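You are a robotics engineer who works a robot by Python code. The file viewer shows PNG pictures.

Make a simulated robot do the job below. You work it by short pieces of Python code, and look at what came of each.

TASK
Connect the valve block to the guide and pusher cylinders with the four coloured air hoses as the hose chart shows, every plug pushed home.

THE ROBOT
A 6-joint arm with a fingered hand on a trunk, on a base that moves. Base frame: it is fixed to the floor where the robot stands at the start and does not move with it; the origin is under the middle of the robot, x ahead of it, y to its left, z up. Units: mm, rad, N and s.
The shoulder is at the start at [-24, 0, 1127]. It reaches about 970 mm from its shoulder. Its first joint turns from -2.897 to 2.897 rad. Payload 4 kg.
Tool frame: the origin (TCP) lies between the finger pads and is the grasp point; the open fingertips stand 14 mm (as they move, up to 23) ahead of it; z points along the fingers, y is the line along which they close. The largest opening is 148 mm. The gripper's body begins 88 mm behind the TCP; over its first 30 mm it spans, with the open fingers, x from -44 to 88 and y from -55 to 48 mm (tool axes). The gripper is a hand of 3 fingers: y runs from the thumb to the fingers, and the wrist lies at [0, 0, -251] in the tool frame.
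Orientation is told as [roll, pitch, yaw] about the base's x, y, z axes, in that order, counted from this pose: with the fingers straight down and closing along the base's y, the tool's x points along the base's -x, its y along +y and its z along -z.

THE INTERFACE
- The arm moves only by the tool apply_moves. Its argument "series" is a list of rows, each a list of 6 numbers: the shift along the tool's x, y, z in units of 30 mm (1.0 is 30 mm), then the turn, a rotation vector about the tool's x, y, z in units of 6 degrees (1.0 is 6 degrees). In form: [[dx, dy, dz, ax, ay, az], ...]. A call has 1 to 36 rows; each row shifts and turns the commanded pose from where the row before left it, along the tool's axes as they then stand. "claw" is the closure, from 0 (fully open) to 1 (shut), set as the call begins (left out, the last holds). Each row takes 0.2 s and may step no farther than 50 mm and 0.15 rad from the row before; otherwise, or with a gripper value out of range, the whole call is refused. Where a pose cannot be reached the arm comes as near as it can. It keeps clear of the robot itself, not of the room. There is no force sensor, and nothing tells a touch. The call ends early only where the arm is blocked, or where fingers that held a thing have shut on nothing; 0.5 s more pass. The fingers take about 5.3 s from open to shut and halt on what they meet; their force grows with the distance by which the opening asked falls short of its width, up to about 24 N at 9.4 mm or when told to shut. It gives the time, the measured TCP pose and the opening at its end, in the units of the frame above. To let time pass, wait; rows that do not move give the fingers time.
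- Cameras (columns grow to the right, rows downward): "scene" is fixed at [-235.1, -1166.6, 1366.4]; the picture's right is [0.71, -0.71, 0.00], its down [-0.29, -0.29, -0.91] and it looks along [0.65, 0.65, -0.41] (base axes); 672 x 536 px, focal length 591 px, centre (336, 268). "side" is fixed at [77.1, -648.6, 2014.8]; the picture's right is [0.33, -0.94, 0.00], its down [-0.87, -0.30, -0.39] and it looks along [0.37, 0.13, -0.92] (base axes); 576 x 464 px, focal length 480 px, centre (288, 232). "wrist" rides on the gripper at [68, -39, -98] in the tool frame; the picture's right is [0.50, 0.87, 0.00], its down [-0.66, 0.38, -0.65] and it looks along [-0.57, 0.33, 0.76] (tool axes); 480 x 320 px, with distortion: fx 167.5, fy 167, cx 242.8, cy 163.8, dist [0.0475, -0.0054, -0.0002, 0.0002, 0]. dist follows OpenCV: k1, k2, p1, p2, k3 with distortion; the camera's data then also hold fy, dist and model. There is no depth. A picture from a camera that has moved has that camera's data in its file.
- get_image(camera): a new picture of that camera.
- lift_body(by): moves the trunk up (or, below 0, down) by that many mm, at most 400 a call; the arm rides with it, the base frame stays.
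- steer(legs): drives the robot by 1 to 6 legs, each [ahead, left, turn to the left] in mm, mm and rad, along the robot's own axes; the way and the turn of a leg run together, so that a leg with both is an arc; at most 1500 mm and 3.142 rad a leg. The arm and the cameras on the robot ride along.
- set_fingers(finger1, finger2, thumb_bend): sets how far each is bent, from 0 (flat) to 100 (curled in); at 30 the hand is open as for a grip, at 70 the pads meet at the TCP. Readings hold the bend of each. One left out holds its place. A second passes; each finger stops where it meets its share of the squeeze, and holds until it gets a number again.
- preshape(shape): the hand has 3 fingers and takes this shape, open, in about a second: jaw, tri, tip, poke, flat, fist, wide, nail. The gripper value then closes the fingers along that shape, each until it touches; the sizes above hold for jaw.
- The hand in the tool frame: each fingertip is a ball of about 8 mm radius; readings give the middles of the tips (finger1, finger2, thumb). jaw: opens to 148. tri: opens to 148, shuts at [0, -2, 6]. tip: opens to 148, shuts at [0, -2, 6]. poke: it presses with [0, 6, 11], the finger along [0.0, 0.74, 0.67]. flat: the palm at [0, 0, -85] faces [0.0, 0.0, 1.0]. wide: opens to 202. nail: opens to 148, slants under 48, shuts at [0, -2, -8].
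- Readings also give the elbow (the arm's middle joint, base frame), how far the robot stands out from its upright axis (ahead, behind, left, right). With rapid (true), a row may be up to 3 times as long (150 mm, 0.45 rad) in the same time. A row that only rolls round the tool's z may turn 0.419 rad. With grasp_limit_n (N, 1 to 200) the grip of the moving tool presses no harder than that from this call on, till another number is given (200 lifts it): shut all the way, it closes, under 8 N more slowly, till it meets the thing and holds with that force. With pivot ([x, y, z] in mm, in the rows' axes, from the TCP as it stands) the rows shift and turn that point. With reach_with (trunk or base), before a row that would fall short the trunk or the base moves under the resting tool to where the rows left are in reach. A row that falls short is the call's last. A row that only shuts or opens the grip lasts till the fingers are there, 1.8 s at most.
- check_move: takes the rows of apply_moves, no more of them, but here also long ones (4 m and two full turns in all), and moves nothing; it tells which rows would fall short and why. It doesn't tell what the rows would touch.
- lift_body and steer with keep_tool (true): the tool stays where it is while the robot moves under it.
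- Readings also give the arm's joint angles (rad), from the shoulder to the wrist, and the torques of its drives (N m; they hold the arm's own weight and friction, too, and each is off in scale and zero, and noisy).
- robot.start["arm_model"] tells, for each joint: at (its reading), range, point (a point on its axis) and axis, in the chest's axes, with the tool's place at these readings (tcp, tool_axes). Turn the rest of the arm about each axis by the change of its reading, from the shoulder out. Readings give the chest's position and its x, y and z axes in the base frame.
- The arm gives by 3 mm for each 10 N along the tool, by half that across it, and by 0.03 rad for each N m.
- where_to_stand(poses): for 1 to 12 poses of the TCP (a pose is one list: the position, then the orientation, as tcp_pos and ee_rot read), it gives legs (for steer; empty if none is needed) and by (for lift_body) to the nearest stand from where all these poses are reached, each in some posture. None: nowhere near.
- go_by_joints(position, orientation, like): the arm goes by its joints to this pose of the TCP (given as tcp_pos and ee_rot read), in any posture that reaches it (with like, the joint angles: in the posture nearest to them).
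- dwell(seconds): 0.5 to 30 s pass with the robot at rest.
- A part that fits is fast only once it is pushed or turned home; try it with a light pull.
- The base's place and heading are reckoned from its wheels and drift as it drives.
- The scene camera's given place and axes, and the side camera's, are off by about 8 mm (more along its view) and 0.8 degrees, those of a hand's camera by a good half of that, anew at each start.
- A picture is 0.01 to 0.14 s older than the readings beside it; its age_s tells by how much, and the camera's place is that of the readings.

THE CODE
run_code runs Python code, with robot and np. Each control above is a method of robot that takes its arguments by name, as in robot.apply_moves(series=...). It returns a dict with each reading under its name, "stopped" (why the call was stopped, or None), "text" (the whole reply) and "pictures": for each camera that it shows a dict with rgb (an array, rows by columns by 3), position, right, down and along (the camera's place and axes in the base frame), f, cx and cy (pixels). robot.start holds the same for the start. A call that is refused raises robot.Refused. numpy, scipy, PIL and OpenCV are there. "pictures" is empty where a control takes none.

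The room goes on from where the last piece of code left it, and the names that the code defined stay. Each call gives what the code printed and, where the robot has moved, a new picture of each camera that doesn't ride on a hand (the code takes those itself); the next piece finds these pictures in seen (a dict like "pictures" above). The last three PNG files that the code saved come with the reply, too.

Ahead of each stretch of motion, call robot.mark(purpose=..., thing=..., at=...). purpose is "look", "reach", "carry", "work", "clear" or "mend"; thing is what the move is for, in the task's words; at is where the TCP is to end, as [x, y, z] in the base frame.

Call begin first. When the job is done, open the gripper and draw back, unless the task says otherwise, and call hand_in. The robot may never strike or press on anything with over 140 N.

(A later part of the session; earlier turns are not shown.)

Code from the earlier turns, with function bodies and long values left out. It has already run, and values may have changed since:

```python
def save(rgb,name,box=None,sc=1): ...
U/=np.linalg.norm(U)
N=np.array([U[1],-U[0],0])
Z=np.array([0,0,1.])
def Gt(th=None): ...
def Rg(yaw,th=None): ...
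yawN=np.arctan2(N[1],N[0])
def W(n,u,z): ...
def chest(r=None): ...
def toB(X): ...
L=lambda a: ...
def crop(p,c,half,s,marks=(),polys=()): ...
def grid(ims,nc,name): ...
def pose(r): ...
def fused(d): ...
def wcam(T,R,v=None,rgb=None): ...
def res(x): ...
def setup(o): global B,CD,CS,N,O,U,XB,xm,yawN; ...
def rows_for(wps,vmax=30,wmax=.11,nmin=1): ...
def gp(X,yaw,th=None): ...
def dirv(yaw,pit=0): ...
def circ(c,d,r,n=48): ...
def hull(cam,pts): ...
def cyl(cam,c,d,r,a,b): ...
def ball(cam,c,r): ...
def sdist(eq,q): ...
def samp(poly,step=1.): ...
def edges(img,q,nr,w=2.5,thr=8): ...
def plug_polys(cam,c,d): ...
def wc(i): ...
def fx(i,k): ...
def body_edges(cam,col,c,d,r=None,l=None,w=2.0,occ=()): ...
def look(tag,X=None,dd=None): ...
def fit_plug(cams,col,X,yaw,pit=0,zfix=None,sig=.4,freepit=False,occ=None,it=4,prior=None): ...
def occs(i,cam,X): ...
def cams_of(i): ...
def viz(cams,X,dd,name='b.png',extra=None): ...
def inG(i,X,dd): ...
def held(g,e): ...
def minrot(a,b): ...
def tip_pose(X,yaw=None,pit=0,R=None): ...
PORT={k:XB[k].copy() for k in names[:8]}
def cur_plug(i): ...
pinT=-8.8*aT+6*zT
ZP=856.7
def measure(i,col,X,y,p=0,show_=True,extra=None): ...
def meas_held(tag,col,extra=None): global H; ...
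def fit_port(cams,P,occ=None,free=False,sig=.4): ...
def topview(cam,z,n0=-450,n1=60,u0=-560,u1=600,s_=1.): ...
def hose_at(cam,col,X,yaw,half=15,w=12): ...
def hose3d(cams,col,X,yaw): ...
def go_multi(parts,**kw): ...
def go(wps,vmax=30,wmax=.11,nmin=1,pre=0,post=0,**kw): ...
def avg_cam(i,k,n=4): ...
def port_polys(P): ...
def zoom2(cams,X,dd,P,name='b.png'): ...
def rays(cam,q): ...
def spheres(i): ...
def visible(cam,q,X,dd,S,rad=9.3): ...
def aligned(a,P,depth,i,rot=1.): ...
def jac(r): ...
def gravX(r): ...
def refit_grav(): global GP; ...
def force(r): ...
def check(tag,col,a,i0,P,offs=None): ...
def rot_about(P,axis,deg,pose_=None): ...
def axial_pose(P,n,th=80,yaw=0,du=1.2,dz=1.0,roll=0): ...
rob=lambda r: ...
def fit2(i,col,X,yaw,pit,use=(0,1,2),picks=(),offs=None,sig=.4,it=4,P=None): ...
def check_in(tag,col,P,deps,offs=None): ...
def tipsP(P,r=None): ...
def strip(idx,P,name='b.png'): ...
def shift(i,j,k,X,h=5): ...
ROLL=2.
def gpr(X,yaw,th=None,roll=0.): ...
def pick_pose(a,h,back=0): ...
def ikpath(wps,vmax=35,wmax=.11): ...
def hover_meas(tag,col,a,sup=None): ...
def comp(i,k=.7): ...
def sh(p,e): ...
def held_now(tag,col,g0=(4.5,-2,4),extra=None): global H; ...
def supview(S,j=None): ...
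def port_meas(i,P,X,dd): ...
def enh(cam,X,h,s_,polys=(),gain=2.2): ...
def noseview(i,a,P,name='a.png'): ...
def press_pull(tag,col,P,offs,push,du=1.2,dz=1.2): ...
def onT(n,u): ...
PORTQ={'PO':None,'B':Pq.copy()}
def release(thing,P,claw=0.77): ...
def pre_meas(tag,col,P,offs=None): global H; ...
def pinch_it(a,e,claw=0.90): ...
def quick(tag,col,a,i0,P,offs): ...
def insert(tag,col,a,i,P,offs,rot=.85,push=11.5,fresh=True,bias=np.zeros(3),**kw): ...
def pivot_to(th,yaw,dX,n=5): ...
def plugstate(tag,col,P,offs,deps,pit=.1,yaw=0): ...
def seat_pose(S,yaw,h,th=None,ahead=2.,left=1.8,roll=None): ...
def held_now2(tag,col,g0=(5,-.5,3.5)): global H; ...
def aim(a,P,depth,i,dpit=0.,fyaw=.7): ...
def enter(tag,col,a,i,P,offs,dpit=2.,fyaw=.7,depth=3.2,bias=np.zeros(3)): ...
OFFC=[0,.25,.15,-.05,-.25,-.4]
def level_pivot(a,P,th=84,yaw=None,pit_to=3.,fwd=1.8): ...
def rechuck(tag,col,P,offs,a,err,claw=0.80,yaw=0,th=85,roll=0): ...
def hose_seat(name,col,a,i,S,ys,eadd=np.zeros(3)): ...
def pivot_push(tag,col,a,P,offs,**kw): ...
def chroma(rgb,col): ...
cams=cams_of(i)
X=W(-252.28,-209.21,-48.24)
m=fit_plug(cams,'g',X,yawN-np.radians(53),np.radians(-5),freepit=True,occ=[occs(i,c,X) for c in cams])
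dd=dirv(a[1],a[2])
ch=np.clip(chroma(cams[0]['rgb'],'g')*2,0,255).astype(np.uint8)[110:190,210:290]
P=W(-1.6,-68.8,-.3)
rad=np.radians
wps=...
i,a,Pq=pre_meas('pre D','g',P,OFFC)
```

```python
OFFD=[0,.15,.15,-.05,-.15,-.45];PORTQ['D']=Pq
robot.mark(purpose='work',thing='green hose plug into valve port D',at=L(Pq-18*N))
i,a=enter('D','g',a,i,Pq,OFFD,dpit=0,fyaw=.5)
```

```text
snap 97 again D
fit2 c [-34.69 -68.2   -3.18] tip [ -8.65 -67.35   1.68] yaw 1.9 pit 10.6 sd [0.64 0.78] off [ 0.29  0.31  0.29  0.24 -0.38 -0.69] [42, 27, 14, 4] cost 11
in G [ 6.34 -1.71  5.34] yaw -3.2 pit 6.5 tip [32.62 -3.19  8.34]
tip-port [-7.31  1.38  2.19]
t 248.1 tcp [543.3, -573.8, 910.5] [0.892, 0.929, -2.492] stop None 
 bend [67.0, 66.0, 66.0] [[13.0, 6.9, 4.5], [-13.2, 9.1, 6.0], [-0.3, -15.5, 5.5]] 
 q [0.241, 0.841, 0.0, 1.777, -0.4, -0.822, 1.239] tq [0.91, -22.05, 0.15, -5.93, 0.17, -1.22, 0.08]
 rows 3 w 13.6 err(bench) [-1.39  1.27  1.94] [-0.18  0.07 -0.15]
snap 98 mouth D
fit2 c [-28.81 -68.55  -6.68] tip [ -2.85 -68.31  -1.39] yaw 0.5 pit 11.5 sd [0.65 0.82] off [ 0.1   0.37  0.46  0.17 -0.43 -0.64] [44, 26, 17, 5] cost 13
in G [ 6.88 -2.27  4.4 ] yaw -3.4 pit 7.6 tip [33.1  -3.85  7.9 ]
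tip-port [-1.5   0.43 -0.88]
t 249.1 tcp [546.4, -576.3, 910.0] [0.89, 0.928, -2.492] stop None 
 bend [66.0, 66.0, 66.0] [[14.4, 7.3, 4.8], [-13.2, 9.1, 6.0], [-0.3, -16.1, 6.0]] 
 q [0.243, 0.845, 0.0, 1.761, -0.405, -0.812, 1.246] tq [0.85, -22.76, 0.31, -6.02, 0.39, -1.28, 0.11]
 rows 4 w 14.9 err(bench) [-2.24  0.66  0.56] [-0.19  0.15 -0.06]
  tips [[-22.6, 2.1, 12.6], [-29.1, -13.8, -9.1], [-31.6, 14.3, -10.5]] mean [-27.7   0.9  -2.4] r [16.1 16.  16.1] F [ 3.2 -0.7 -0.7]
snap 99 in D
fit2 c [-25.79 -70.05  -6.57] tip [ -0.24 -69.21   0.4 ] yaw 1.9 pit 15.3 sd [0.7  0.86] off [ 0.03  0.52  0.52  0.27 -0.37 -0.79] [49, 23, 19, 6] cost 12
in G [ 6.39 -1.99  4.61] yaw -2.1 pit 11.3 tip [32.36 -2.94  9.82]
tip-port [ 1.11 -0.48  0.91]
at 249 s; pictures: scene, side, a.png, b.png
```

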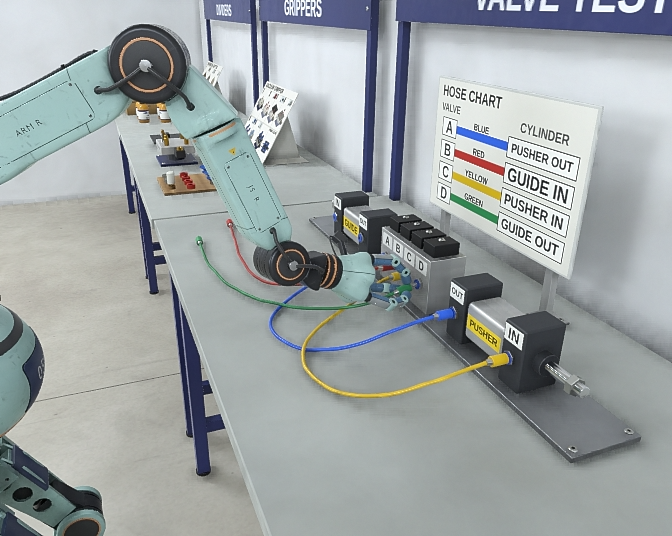

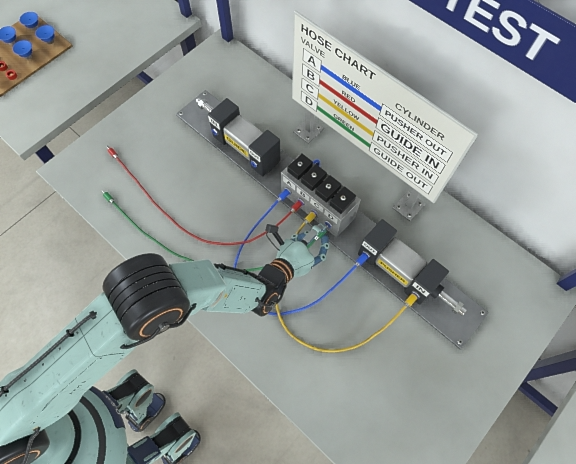

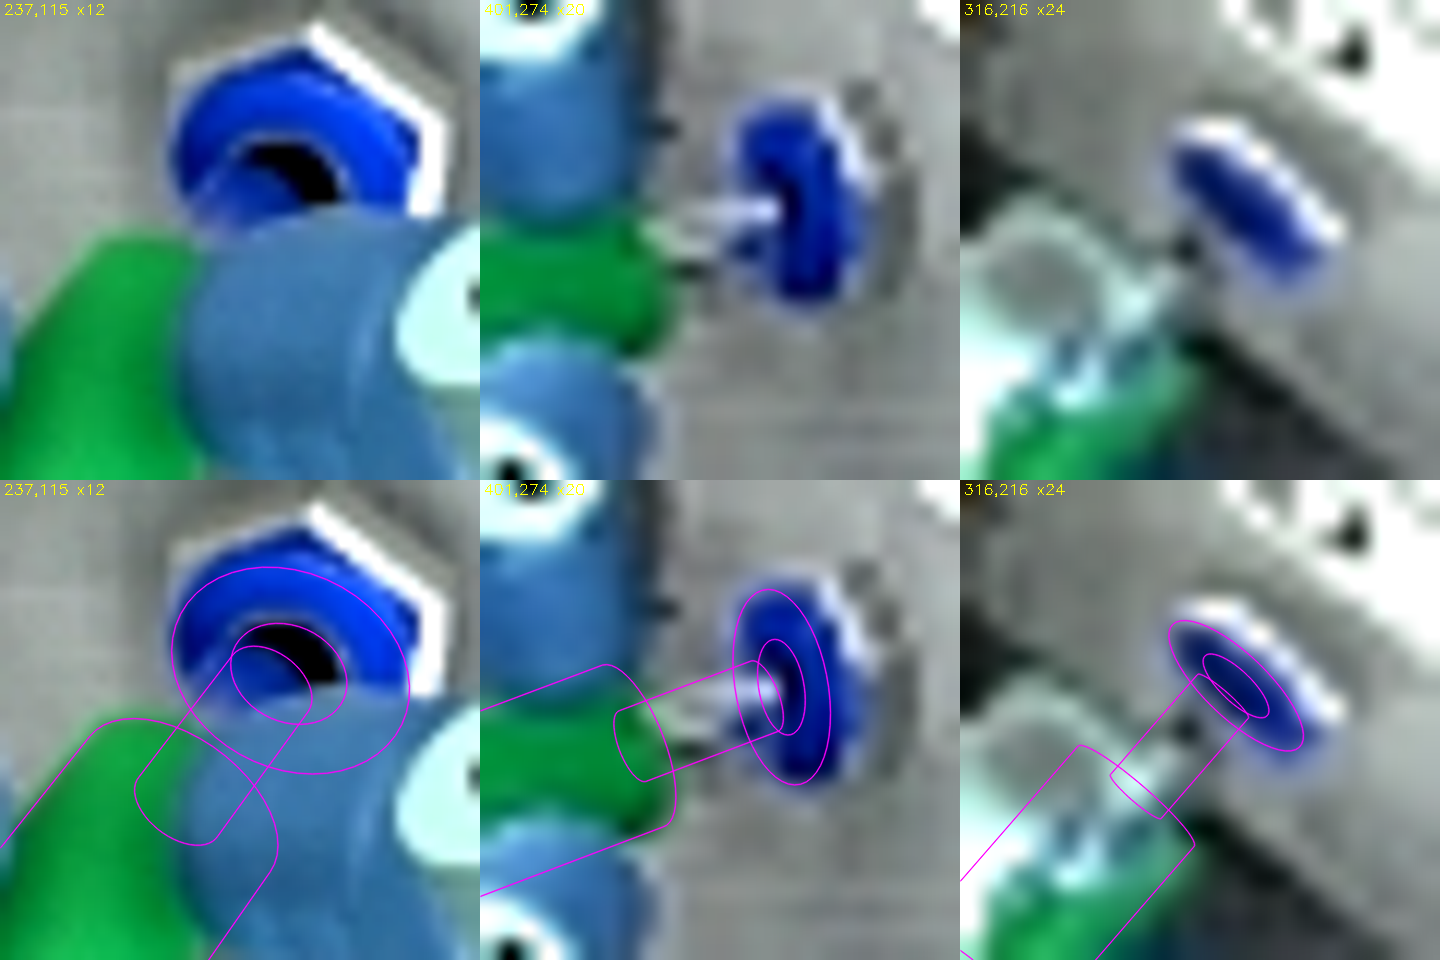

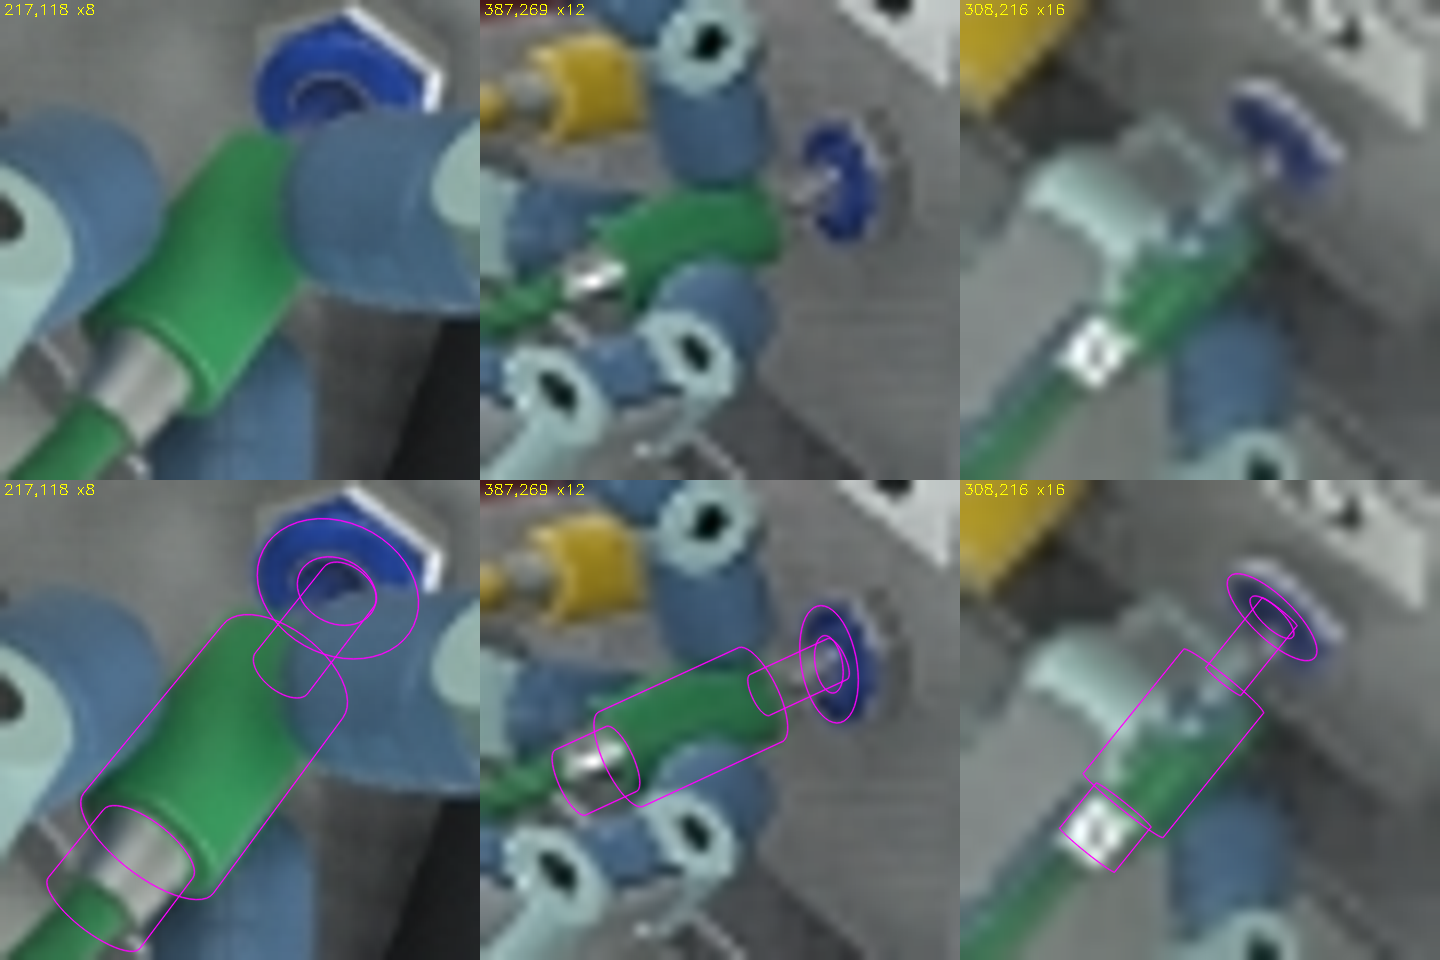

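```python
i,a=pivot_push('D','g',a,Pq,OFFD,fwd=2.)
```

```text
dX [0.87 0.61 6.5 ] yaw 4.063341990368633
t 251.3 tcp [546.6, -576.9, 914.6] [1.365, 1.035, -2.095] stop None 
 bend [66.0, 66.0, 66.0] [[14.4, 7.3, 4.8], [-13.3, 8.0, 6.6], [-0.2, -15.4, 5.8]] 
 q [0.248, 0.977, 0.0, 1.749, -0.332, -1.201, 1.169] tq [1.2, -22.86, 0.24, -4.48, 0.15, -1.0, -0.07]
 rows 8 w 14.9 err(bench) [-0.24 -0.25 -0.23] [-0.16 -0.02 -0.15]
  tips [[-26.2, 1.3, 19.6], [-25.9, -13.2, -4.1], [-28.6, 13.5, -4.4]] mean [-26.9   0.5   3.7] r [16.1 15.5 15.4] F [ 1.9 -0.  -1.7]
snap 100 pivot D
fused-cmd [ 0.06  0.01 -0.4 ] tips G [[9.8, 0.9, 22.9], [1.1, -13.6, 0.9], [0.2, 13.2, 0.9]]
fit2 c [-24.45 -69.5   -1.08] tip [  2.02 -68.32  -0.73] yaw 2.5 pit 0.7 sd [0.54 0.58] off [-0.11  0.23  0.61  0.17 -0.12 -0.51] [49, 33, 23, 8] cost 13
in G [ 5.49 -1.62  3.22] yaw -1.5 pit -19.3 tip [30.5  -2.29 -5.53]
tip-port [ 3.37  0.41 -0.22]
along [-2.46 -3.07 -4.58] perp [[-0.4, 2.5, 20.0], [0.6, -12.0, -3.6], [-0.6, 14.7, -3.9]]
grip point [-27.1   -0.94  -0.62]
t 252.6 tcp [551.8, -579.2, 913.0] [1.358, 1.034, -2.096] stop None 
 bend [70.0, 67.0, 66.0] [[10.1, 5.3, 2.8], [-12.7, 8.2, 5.2], [0.8, -14.1, 5.3]] 
 q [0.248, 0.986, 0.0, 1.721, -0.34, -1.18, 1.176] tq [-0.03, -24.57, 0.18, -8.03, 0.54, -1.52, 0.13]
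 rows 4 w 14.5 err(bench) [-3.85 -0.64 -0.76] [-0.2   0.19  0.14]
  tips [[-22.9, 0.8, 13.5], [-21.5, -13.2, -4.9], [-23.3, 12.9, -4.5]] mean [-22.6   0.2   1.4] r [11.4 15.1 14.1] F [10.6 -0.6 -0.6]
snap 101 push D
fused-cmd [-3.4  -0.25 -0.49] tips G [[6.0, 0.5, 19.6], [0.1, -13.5, 2.1], [0.4, 12.6, 2.5]]
fit2 c [-19.77 -69.69  -1.38] tip [  6.64 -68.76   0.59] yaw 2.0 pit 4.3 sd [0.67 0.94] off [-0.29  0.43  0.46 -0.03 -0.06 -0.57] [34, 31, 11, 10] cost 14
in G [ 4.69 -1.9   4.46] yaw -2.4 pit -15.5 tip [30.21 -2.97 -2.62]
tip-port [ 7.99 -0.03  1.1 ]
along [-2.89 -3.3  -4.15] perp [[-1.2, 2.2, 14.8], [0.7, -11.7, -3.5], [-0.3, 14.4, -3.0]]
at 253 s; pictures: scene, side, a.png, b.png
```

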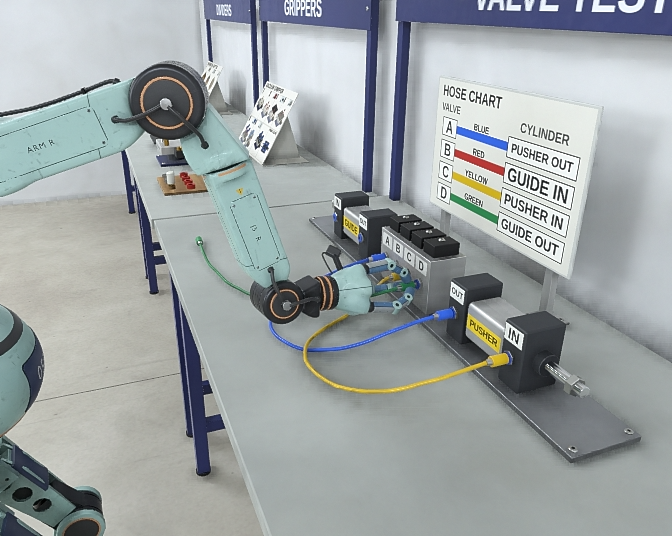

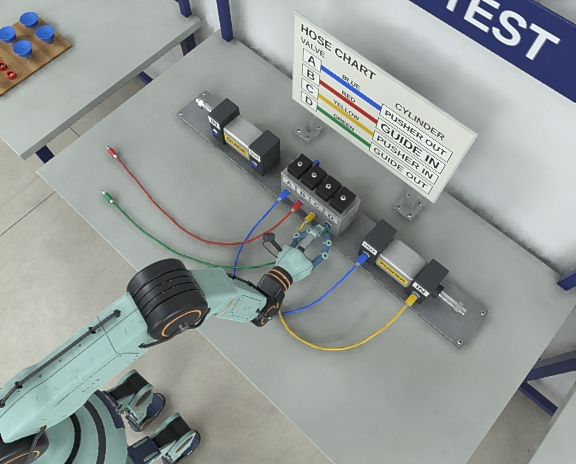

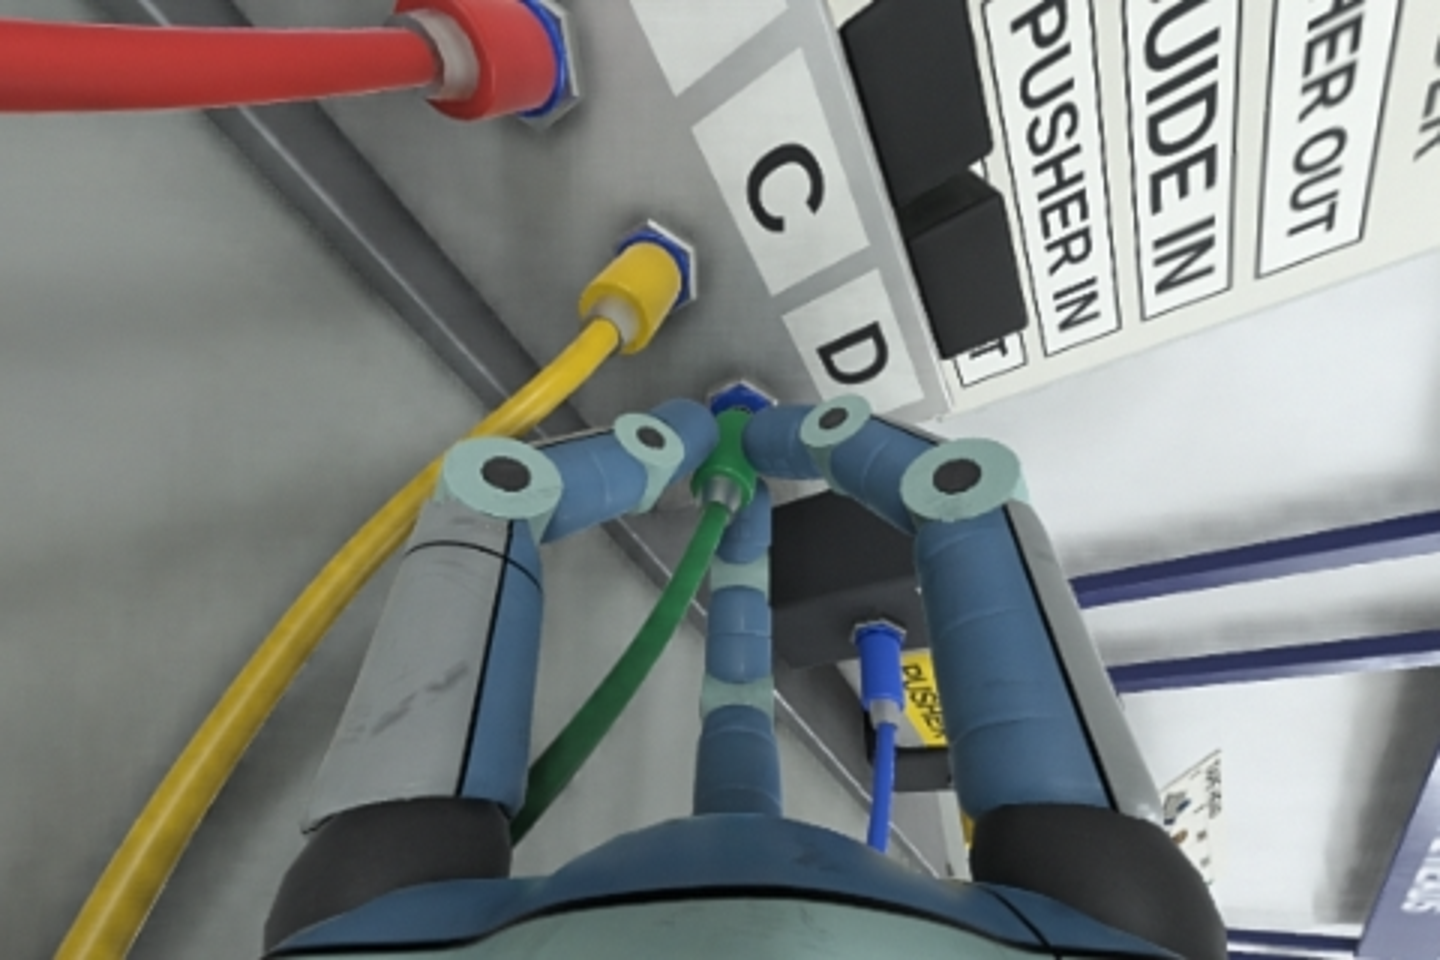

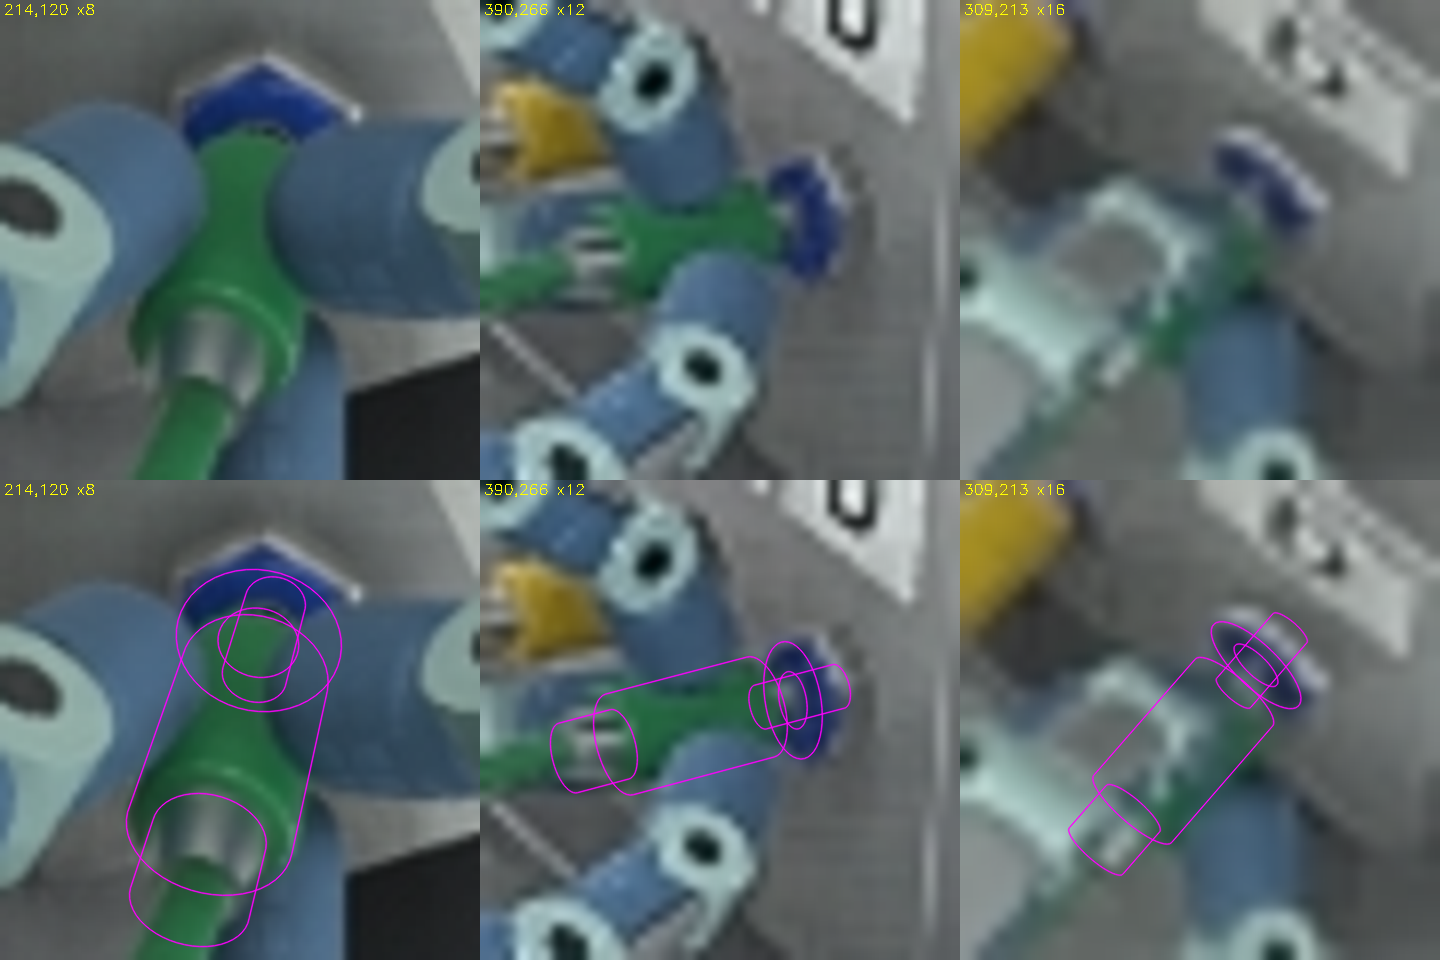

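```python
a2=rechuck('D','g',Pq,OFFD,a,err=(.3,.5,-.3),yaw=0)
```

```text
t 254.6 tcp [547.5, -579.0, 912.4] [1.383, 1.043, -2.145] stop None 
 bend [62.0, 62.0, 62.0] [[19.9, 11.1, 5.6], [-20.1, 12.2, 6.2], [0.1, -22.0, 6.1]] 
 q [0.218, 0.99, 0.0, 1.744, -0.227, -1.21, 1.141] tq [-0.46, -20.28, 0.17, -3.02, -0.15, -0.51, -0.14]
 rows 5 w 29.9 err(bench) [-1.54 -0.42  1.86] [0.2  0.4  0.16]
  tips [[-23.2, -1.3, 24.0], [-25.8, -22.1, -10.0], [-25.9, 17.6, -9.5]] mean [-25.   -2.    1.5] r [22.8 23.5 22. ] F [ 0.2  1.1 -3.8]
t 256.8 tcp [548.6, -579.1, 911.1] [1.395, 1.038, -2.136] stop None 
 bend [67.0, 69.0, 66.0] [[12.0, 7.1, 6.2], [-9.9, 5.9, 4.3], [0.4, -13.3, 6.2]] 
 q [0.216, 0.995, 0.0, 1.744, -0.223, -1.218, 1.134] tq [1.36, -22.91, 0.18, -5.09, 0.47, -1.26, 0.09]
 rows 3 w 11.5 err(bench) [-0.49 -0.07  0.56] [-0.14  0.1   0.08]
  tips [[-22.5, -1.3, 13.9], [-26.1, -11.3, -5.4], [-24.3, 10.5, -6.3]] mean [-24.3  -0.7   0.7] r [13.9 11.5 13.3] F [ 2.5 -1.4 -0.8]
snap 102 chuck D
fused-cmd [-0.19  0.25  0.03] tips G [[10.1, -0.1, 20.4], [-0.1, -10.1, 3.6], [1.3, 11.7, 2.2]]
fit2 c [-20.06 -69.08  -0.63] tip [  6.38 -68.93   1.23] yaw 0.3 pit 4.0 sd [0.56 0.55] off [-0.02  0.34  0.41  0.03 -0.29 -0.58] [36, 24, 13, 10] cost 7
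in G [8.56 0.55 6.51] yaw 0.2 pit -16.9 tip [33.92  0.66 -1.19]
tip-port [ 7.72 -0.2   1.74]
along [-2.51 -7.52 -5.67] perp [[-1.0, -0.7, 13.7], [0.4, -10.6, -5.3], [0.4, 11.2, -6.3]]
at 257 s; pictures: scene, side, a.png, b.png
```

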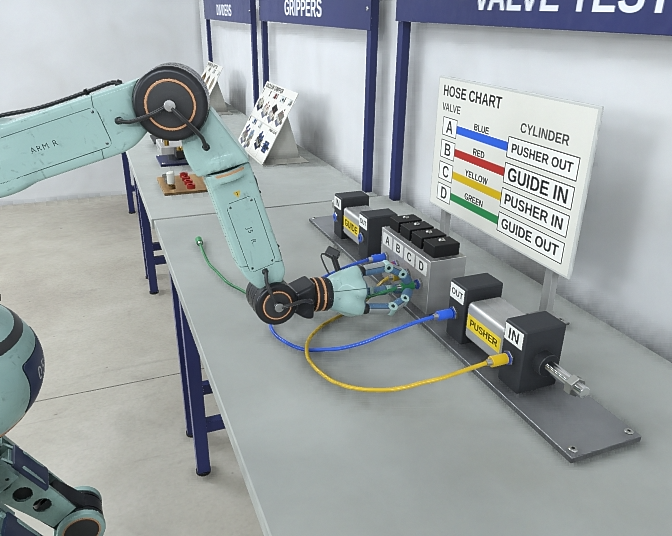

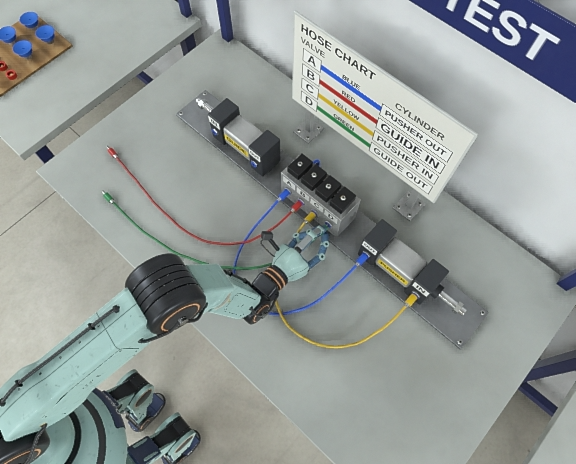

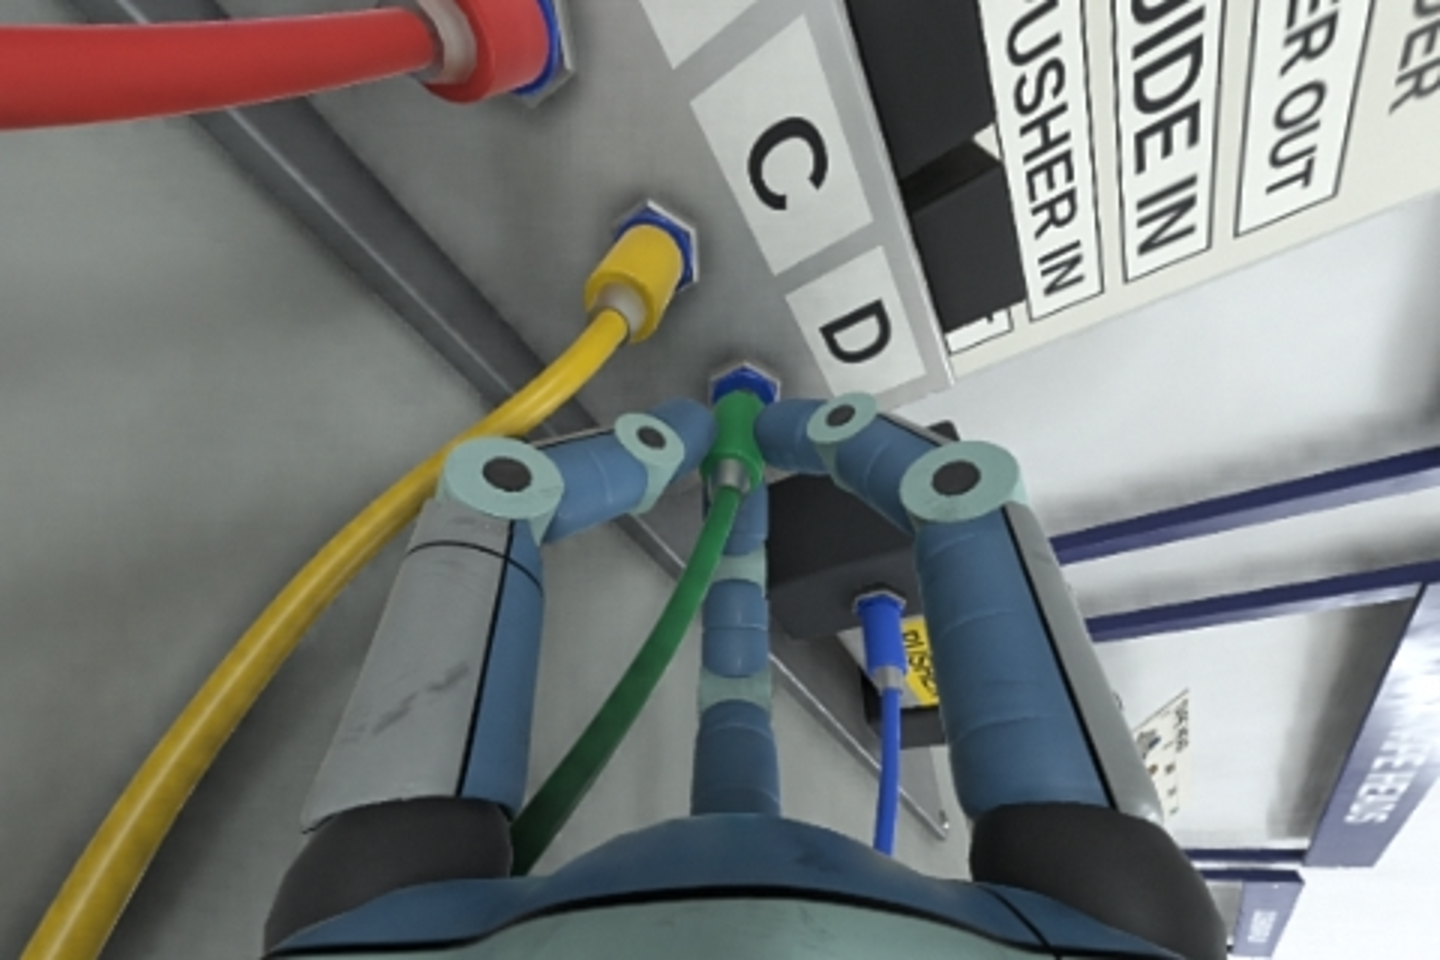

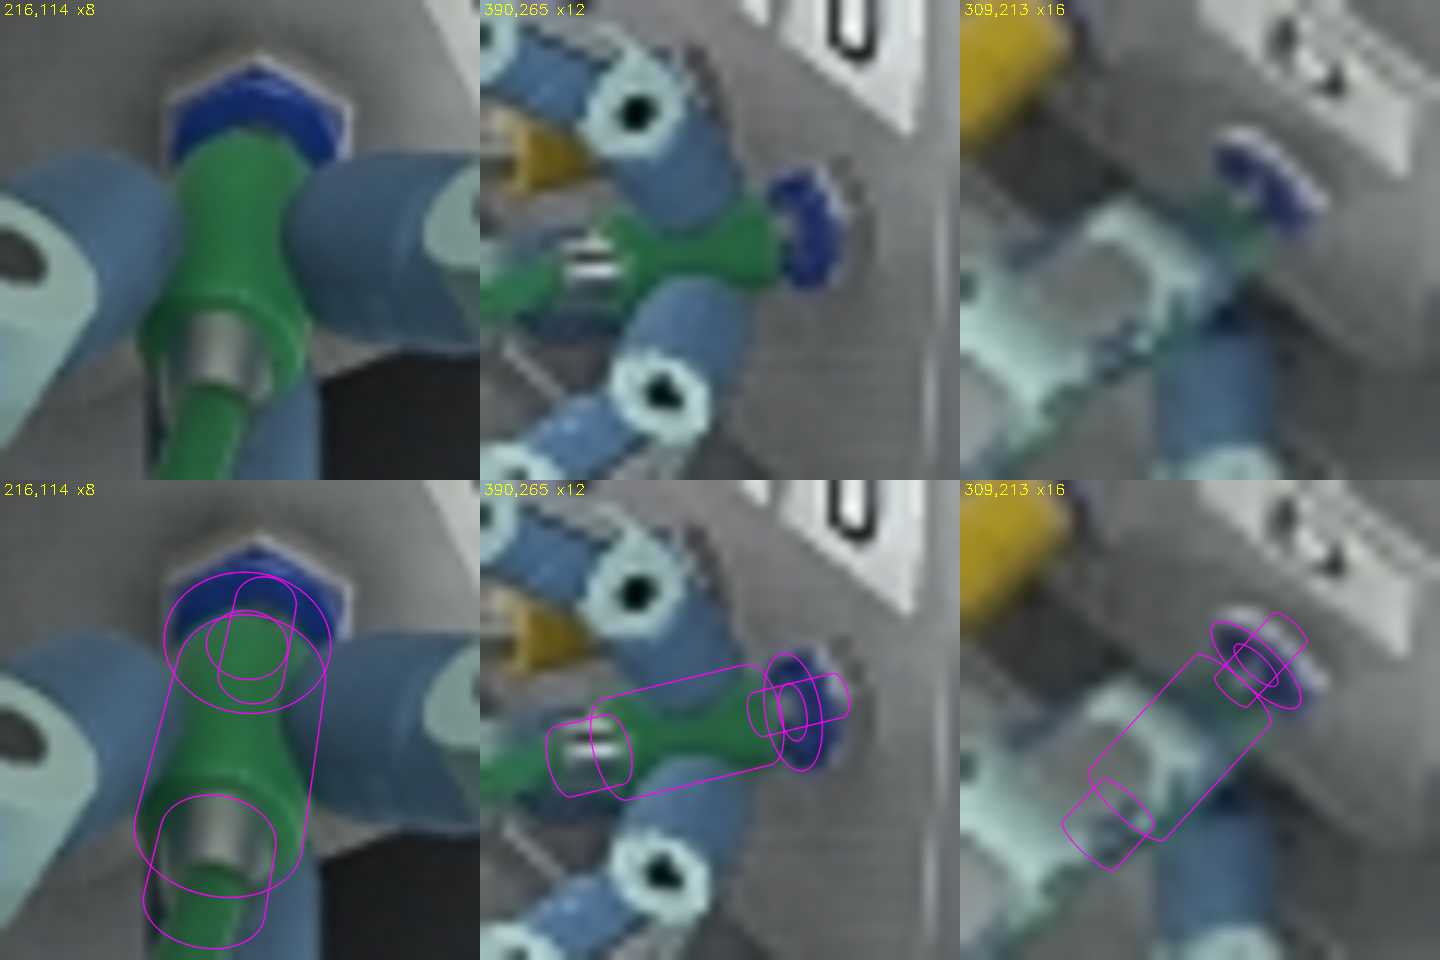

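```python
press_pull('D','g',Pq,OFFD,16.8,du=.6,dz=1.3)
```

```text
t 257.9 tcp [557.2, -582.8, 911.3] [1.391, 1.041, -2.144] stop None 
 bend [68.0, 69.0, 66.0] [[11.1, 7.5, 4.7], [-10.4, 5.0, 5.2], [0.4, -13.3, 6.2]] 
 q [0.211, 1.004, 0.0, 1.705, -0.218, -1.185, 1.14] tq [-2.28, -27.86, 0.25, -12.64, 0.1, -1.88, 0.02]
 rows 4 w 11.6 err(bench) [-7.93 -0.59 -0.54] [ 0.05  0.18 -0.18]
  tips [[-14.6, -2.1, 13.7], [-16.0, -10.7, -6.2], [-14.9, 10.6, -6.1]] mean [-15.2  -0.8   0.5] r [13.4 11.5 13.3] F [24.4  0.4 -0.5]
snap 103 press D
fused-cmd [-8.27 -0.04 -0.08] tips G [[8.5, -0.9, 20.5], [0.3, -9.5, 2.4], [1.3, 11.7, 2.2]]
fit2 c [-12.79 -69.33  -0.71] tip [ 13.69 -68.47  -0.38] yaw 1.9 pit 0.7 sd [0.52 0.51] off [-0.22  0.88  0.76  0.16 -0.1  -0.41] [37, 32, 10, 2] cost 13
  tip-port [15.04  0.27  0.13]
tips [[-15.0, -1.6, 14.1], [-16.3, -10.1, -5.7], [-15.2, 11.1, -5.6]]
t 259.1 tcp [555.7, -580.8, 912.7] [1.401, 1.038, -2.14] stop None 
 bend [67.0, 69.0, 67.0] [[11.1, 7.2, 5.7], [-10.4, 5.0, 5.2], [0.4, -13.3, 6.2]] 
 q [0.211, 0.995, 0.0, 1.73, -0.211, -1.206, 1.133] tq [0.66, -21.83, 0.28, -1.58, -0.04, -1.52, -0.01]
 rows 3 w 10.7 err(bench) [5.17 0.64 0.86] [-0.16 -0.08 -0.44]
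  tips [[-15.9, -0.6, 14.8], [-18.1, -9.5, -4.7], [-17.0, 11.7, -4.7]] mean [-17.    0.5   1.8] r [13.2 11.5 13.3] F [-9.8  1.   1.2]
snap 104 pull D
fused-cmd [4.85 0.66 0.57] tips G [[9.4, -0.7, 19.9], [0.3, -9.5, 2.4], [1.3, 11.7, 2.2]]
fit2 c [-12.93 -68.76  -0.32] tip [ 13.57 -68.59  -0.4 ] yaw 0.4 pit -0.2 sd [0.52 0.5 ] off [-0.28  0.88  0.72  0.33 -0.2  -0.58] [33, 29, 11, 8] cost 17
  tip-port [14.92  0.14  0.11]
tips [[-16.2, -0.6, 14.6], [-18.5, -9.5, -5.0], [-17.3, 11.8, -5.0]]
shift px [-0.15 -0.05] along N mm -0.28467115073696125
at 259 s; pictures: scene, side, a.png, b.png, c.png
```

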